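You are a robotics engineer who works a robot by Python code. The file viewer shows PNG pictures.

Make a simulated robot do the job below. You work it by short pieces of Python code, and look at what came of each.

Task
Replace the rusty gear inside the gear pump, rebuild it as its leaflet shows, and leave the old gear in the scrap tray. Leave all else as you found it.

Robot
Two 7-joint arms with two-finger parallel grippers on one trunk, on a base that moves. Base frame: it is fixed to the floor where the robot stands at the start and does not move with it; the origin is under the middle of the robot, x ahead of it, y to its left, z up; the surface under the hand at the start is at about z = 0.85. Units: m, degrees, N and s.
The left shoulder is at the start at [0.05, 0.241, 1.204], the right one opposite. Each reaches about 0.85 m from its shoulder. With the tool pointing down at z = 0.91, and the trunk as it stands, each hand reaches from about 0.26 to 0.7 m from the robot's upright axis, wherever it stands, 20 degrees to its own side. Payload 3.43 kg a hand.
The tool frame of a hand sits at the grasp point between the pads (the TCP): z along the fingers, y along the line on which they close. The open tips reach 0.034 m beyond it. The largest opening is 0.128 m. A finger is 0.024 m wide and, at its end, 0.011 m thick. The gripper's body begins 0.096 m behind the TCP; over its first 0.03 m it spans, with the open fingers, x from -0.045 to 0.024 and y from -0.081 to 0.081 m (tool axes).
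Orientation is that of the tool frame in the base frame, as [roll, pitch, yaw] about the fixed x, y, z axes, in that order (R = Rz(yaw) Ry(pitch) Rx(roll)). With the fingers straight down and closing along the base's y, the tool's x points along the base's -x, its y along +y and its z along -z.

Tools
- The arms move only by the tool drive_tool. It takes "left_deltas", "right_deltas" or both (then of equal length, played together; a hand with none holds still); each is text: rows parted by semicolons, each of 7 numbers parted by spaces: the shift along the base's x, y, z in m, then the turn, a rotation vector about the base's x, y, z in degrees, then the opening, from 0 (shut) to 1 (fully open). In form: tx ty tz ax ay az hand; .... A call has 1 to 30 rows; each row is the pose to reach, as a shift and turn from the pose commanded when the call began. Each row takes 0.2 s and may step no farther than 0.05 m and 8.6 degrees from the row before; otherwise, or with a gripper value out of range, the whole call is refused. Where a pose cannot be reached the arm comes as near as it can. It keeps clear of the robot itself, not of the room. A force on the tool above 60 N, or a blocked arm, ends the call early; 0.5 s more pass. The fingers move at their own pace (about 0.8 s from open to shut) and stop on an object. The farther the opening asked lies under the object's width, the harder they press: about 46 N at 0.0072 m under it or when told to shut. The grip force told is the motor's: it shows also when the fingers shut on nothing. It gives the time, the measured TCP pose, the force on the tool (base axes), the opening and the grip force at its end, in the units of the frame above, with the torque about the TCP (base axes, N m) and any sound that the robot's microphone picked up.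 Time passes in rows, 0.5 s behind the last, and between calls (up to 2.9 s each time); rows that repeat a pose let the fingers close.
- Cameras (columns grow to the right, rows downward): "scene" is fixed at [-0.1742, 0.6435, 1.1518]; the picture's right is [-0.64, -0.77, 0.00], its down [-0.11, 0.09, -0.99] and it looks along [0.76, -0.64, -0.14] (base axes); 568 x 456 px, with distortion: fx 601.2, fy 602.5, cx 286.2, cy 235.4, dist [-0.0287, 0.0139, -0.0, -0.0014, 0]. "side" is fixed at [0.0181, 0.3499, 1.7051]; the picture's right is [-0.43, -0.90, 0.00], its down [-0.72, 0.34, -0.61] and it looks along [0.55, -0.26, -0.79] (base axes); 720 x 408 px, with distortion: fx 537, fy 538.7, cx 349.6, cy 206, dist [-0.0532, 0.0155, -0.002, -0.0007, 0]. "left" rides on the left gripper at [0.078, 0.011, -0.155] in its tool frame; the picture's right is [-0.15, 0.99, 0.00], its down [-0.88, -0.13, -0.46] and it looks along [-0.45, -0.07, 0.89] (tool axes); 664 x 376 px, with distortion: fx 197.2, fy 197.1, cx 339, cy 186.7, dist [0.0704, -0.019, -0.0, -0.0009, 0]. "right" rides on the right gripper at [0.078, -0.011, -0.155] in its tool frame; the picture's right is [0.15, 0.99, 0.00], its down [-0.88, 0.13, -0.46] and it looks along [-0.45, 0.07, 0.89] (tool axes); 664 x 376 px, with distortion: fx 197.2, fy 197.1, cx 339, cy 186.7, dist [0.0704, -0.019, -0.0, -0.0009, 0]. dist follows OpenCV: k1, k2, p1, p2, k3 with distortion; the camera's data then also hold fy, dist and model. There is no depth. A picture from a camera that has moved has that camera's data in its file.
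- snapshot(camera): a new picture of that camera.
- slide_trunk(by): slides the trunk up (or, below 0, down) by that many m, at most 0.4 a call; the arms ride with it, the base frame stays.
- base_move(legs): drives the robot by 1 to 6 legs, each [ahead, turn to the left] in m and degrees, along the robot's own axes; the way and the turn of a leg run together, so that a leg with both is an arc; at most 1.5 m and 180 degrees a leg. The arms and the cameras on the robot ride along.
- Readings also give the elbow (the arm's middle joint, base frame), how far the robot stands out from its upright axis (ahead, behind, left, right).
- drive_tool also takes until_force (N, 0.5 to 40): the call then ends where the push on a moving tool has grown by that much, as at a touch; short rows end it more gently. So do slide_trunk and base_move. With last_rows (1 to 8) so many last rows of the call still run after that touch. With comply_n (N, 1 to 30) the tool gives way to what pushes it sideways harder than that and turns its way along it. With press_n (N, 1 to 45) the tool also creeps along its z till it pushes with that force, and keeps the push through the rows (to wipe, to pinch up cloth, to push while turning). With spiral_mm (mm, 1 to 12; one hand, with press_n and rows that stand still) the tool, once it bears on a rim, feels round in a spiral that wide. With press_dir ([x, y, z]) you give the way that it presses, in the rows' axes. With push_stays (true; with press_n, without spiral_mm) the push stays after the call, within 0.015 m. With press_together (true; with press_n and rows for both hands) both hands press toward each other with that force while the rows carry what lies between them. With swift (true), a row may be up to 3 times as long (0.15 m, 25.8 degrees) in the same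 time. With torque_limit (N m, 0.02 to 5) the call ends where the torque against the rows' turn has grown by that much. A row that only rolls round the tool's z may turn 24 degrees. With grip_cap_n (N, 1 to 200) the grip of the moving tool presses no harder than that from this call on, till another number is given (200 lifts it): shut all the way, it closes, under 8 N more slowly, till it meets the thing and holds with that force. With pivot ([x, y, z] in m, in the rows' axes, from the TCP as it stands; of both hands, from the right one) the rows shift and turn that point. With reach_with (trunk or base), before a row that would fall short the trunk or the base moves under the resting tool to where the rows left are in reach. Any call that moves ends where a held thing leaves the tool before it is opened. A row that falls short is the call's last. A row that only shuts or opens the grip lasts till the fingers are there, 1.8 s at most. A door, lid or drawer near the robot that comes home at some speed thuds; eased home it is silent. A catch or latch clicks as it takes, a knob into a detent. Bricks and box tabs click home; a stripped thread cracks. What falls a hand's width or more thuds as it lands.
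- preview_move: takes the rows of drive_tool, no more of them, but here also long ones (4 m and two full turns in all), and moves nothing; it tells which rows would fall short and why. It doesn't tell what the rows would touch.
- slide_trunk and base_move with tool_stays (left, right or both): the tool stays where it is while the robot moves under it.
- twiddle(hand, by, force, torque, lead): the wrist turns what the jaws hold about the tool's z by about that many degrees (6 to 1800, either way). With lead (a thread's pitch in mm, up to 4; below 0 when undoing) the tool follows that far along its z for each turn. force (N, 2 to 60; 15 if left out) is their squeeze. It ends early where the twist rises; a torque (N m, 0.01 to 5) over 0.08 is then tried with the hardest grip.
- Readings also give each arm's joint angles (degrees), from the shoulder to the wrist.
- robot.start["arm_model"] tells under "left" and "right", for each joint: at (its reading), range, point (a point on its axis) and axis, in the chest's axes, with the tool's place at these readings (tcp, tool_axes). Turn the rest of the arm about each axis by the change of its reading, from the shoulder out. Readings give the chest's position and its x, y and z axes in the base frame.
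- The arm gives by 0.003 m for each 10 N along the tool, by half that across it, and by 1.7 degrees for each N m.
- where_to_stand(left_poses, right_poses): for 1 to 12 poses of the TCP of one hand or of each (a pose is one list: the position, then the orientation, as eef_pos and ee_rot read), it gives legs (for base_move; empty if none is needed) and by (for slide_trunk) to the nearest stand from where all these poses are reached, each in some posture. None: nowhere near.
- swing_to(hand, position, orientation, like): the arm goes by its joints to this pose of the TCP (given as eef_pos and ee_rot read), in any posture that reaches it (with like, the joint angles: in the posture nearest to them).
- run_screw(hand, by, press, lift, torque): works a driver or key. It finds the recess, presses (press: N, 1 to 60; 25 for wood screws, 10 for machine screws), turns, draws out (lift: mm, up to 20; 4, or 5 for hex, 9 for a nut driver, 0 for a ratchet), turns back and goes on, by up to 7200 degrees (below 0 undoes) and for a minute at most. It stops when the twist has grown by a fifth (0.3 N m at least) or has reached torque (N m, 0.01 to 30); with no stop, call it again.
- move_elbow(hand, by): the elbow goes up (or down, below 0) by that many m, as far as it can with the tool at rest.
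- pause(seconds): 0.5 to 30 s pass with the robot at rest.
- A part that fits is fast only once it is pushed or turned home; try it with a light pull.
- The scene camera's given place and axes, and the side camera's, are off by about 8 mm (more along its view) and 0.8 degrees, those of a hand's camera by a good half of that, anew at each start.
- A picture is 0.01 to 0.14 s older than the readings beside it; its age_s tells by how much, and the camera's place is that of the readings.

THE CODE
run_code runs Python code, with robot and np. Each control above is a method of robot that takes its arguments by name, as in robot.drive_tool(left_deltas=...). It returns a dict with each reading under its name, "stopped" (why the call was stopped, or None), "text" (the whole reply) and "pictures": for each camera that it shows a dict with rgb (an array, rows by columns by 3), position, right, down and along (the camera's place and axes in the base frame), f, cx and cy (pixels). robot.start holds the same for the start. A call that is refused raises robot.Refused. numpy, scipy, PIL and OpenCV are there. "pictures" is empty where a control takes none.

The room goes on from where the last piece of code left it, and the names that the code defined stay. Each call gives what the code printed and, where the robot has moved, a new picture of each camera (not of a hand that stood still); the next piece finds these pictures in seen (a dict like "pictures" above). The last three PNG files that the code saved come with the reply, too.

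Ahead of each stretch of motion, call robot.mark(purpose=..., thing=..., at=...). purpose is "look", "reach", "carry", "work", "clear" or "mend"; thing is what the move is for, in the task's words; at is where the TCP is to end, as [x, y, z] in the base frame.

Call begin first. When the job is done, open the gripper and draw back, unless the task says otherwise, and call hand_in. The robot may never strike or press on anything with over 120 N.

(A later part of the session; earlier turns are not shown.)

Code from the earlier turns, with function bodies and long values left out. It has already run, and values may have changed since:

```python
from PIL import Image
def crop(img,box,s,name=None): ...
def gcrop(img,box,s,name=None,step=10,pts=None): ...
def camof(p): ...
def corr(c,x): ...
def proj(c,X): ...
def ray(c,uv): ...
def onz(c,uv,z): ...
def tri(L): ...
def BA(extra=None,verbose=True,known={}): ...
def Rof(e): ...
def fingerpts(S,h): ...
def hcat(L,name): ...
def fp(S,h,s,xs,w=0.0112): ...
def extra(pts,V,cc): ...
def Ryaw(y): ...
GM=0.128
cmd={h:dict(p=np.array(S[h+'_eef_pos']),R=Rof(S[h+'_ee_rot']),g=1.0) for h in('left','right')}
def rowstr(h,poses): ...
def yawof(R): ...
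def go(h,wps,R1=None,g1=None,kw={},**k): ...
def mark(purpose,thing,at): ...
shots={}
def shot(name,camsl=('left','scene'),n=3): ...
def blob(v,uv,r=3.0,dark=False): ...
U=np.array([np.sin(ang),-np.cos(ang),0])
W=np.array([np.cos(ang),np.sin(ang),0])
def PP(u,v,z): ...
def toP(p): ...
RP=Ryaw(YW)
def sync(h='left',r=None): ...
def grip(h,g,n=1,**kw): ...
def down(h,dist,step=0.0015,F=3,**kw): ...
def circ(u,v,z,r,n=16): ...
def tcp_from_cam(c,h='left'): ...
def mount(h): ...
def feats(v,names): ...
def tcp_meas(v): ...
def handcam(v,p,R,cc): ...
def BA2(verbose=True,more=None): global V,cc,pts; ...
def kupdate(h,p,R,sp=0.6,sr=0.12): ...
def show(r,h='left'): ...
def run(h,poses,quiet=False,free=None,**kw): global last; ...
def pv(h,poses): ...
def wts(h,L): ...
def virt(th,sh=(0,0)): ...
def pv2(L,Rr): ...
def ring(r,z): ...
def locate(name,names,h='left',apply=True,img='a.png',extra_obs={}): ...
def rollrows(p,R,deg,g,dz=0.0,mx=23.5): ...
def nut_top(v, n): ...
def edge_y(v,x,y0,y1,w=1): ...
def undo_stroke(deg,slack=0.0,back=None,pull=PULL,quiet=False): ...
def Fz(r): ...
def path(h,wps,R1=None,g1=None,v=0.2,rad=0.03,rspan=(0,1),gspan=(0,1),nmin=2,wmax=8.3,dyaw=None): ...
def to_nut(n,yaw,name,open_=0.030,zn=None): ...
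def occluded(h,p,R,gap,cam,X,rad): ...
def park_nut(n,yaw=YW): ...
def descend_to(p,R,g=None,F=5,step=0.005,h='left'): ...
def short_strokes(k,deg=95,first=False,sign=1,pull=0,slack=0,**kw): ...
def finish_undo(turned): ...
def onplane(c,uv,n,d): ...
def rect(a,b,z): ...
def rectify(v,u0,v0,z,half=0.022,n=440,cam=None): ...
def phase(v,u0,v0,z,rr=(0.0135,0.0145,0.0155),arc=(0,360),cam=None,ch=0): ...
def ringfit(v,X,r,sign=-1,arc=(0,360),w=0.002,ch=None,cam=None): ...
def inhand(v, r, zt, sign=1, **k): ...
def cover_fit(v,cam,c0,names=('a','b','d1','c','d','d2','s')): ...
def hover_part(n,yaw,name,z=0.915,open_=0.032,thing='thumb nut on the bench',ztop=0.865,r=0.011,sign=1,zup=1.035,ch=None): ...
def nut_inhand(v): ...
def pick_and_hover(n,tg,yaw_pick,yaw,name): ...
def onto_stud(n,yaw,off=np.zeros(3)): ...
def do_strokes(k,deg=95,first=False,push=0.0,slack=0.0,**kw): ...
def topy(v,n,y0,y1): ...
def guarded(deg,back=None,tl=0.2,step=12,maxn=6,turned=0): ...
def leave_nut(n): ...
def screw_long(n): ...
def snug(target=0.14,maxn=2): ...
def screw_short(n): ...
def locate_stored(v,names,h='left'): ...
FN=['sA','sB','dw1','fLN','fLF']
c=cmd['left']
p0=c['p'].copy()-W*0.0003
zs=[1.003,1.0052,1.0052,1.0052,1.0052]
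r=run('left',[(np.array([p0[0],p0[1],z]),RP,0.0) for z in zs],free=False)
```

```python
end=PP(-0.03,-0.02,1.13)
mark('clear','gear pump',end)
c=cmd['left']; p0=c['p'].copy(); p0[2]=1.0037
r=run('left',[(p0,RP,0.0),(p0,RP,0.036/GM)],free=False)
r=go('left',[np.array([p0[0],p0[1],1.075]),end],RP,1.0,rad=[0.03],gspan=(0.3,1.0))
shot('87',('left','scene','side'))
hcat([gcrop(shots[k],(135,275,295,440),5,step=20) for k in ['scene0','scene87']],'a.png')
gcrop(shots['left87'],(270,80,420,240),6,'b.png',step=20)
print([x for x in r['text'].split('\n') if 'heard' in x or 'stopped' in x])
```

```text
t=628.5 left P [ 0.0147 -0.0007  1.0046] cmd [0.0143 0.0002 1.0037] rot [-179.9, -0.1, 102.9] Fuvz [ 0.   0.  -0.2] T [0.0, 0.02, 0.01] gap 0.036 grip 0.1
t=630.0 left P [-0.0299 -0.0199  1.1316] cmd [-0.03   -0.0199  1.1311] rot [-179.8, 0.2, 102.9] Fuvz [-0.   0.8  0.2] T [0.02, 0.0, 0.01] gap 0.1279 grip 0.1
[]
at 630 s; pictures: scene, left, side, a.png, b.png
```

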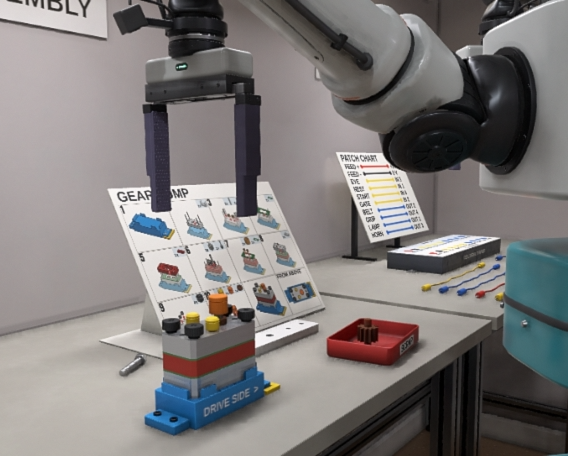

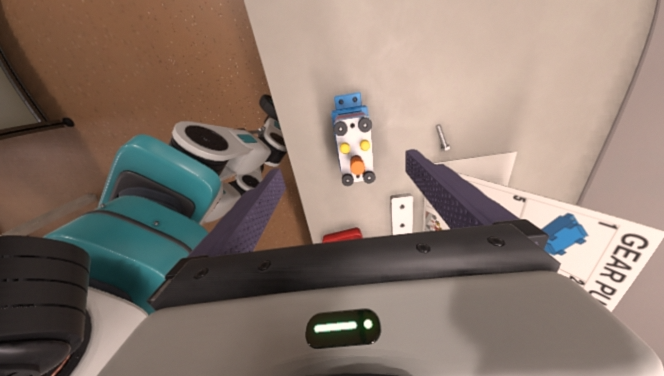

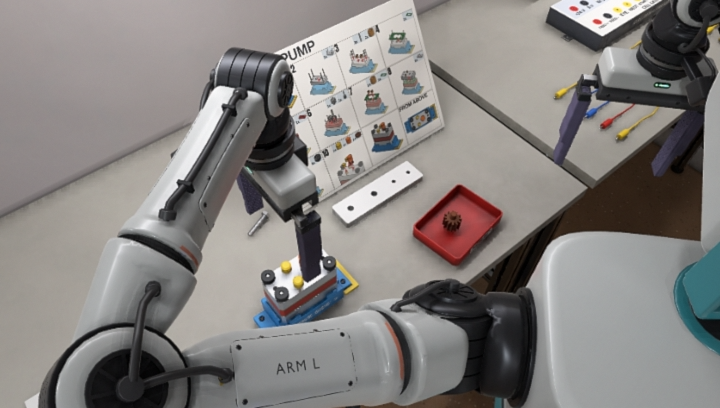

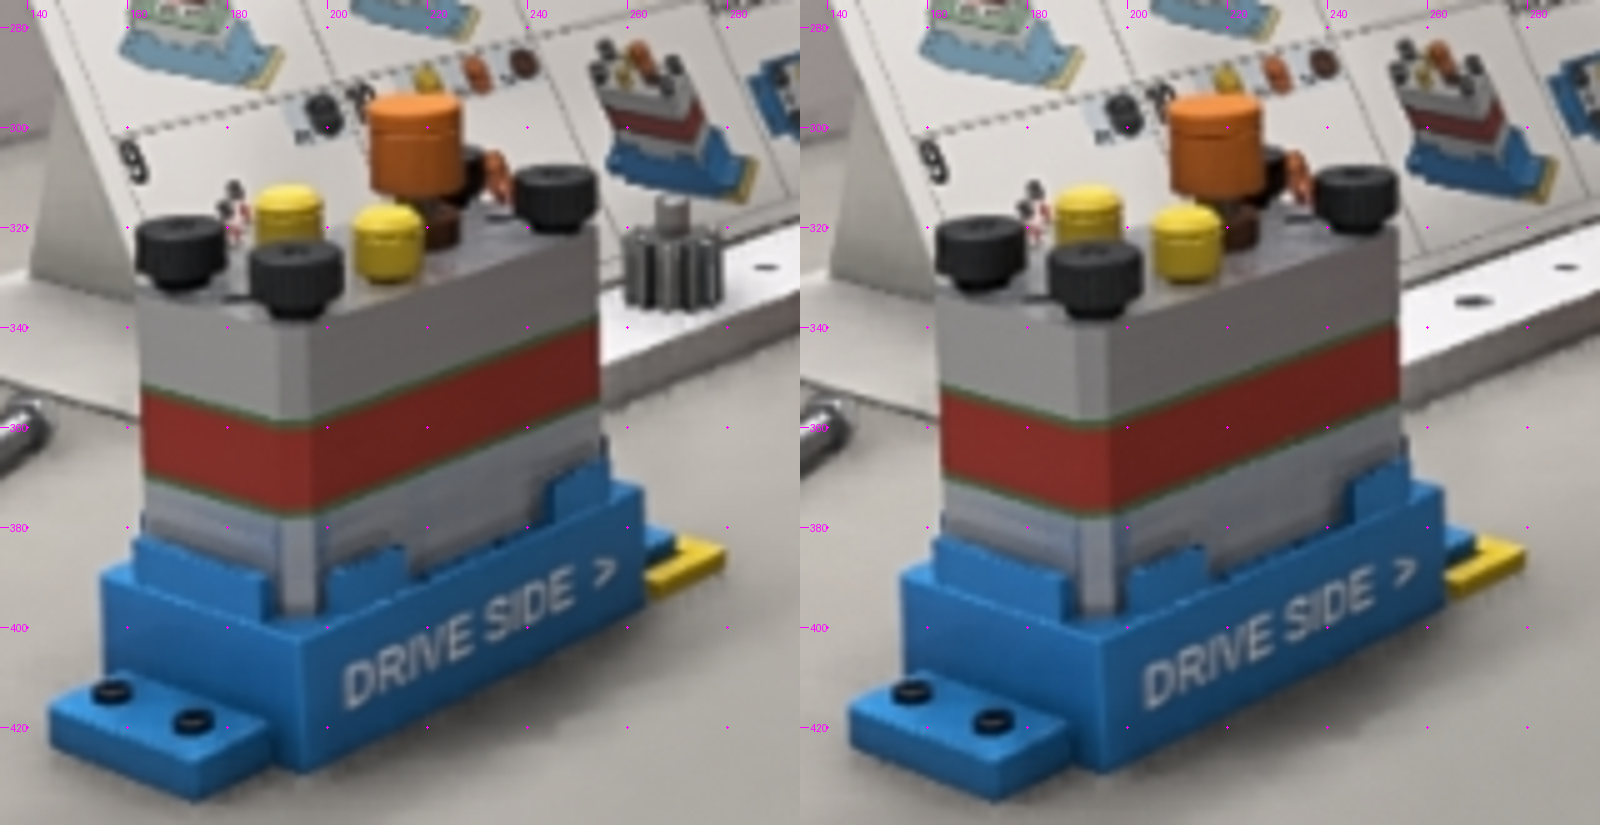

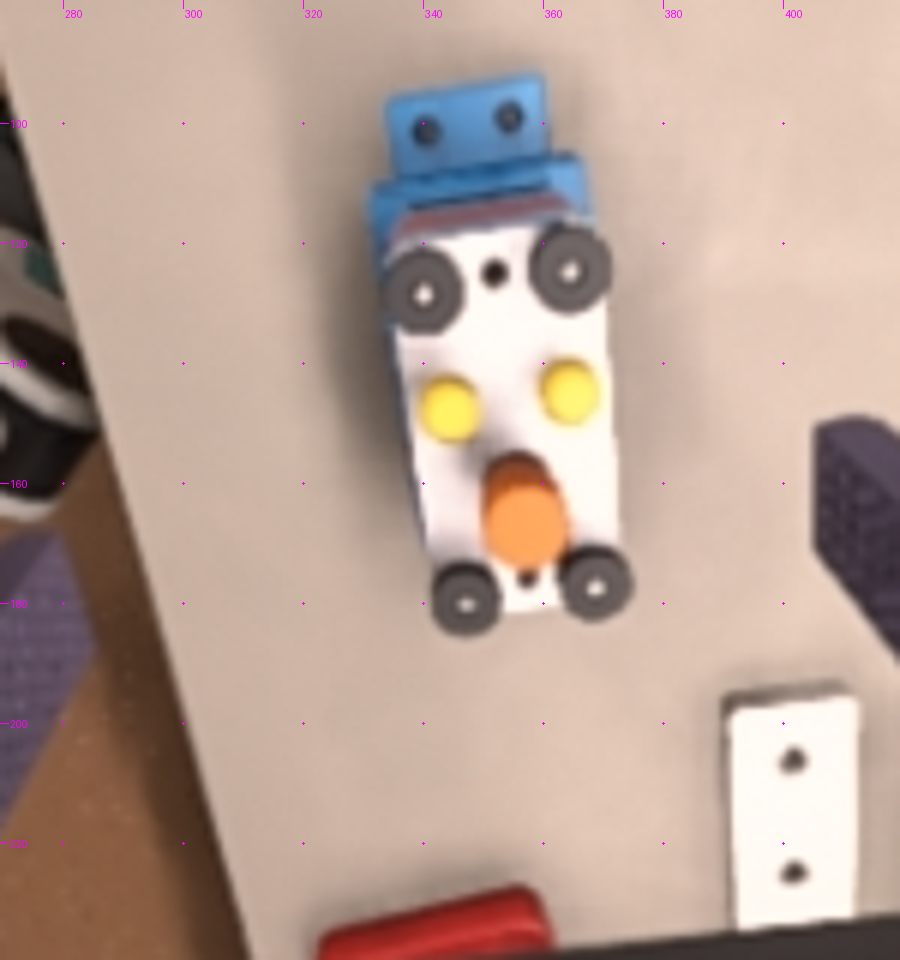

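```python
hcat([Image.fromarray(shots['scene0']).resize((852,684)),Image.fromarray(shots['scene87']).resize((852,684))],'a.png')
hcat([Image.fromarray(shots['side0']),Image.fromarray(shots['side87'])],'b.png')
hcat([gcrop(shots['side87'],(405,175,510,275),6,step=50),gcrop(shots['scene87'],(320,290,425,390),6,step=50)],'c.png')
```

```text
at 630 s; pictures: a.png, b.png, c.png
```

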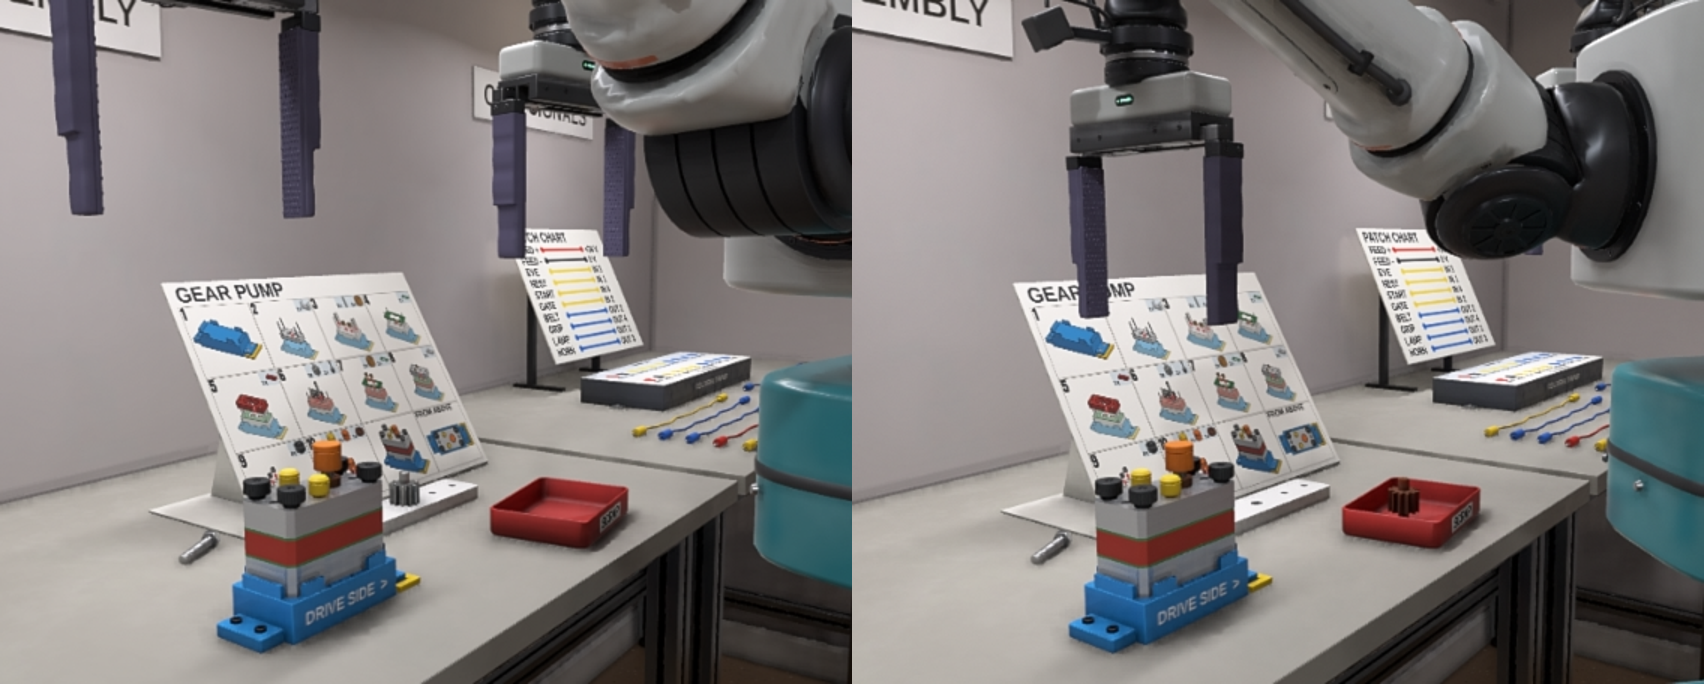

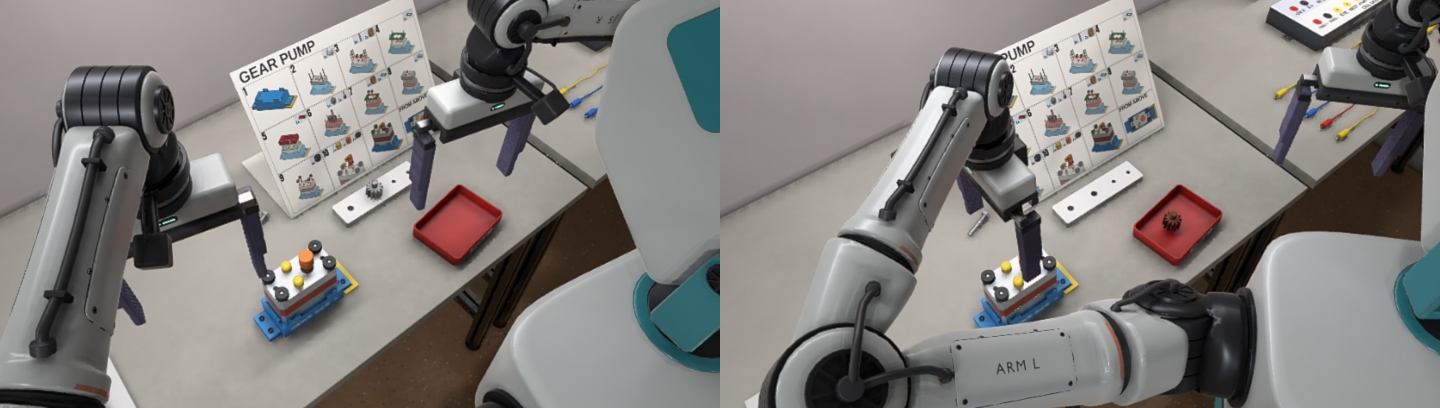

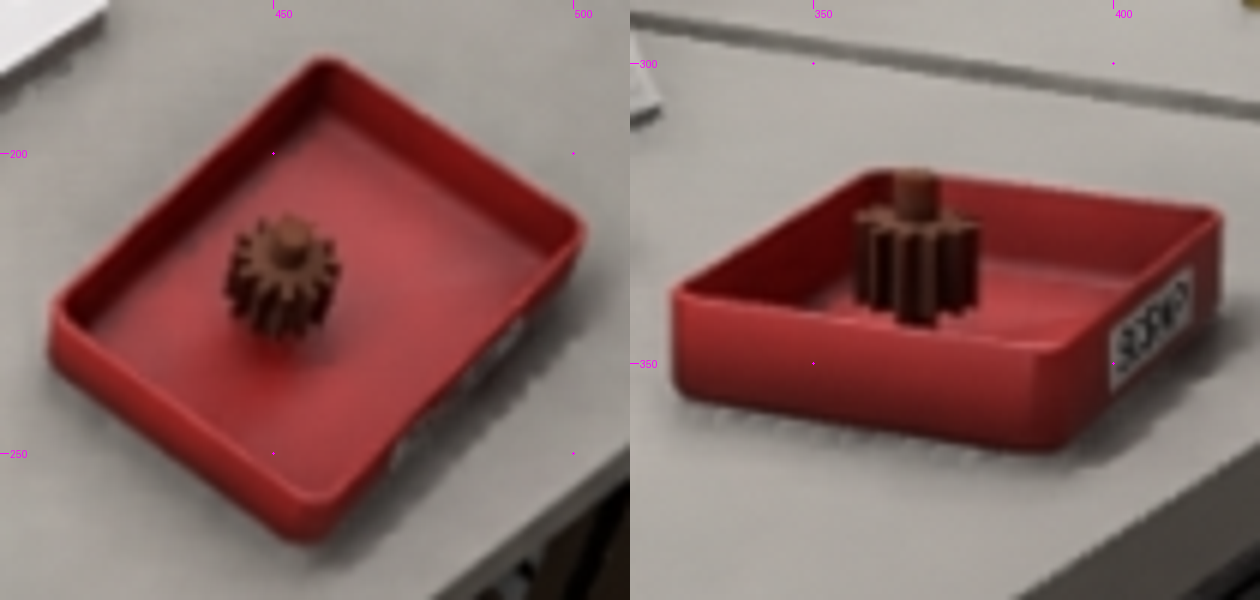

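Request:
hand_in()

```text
Handed in.
```

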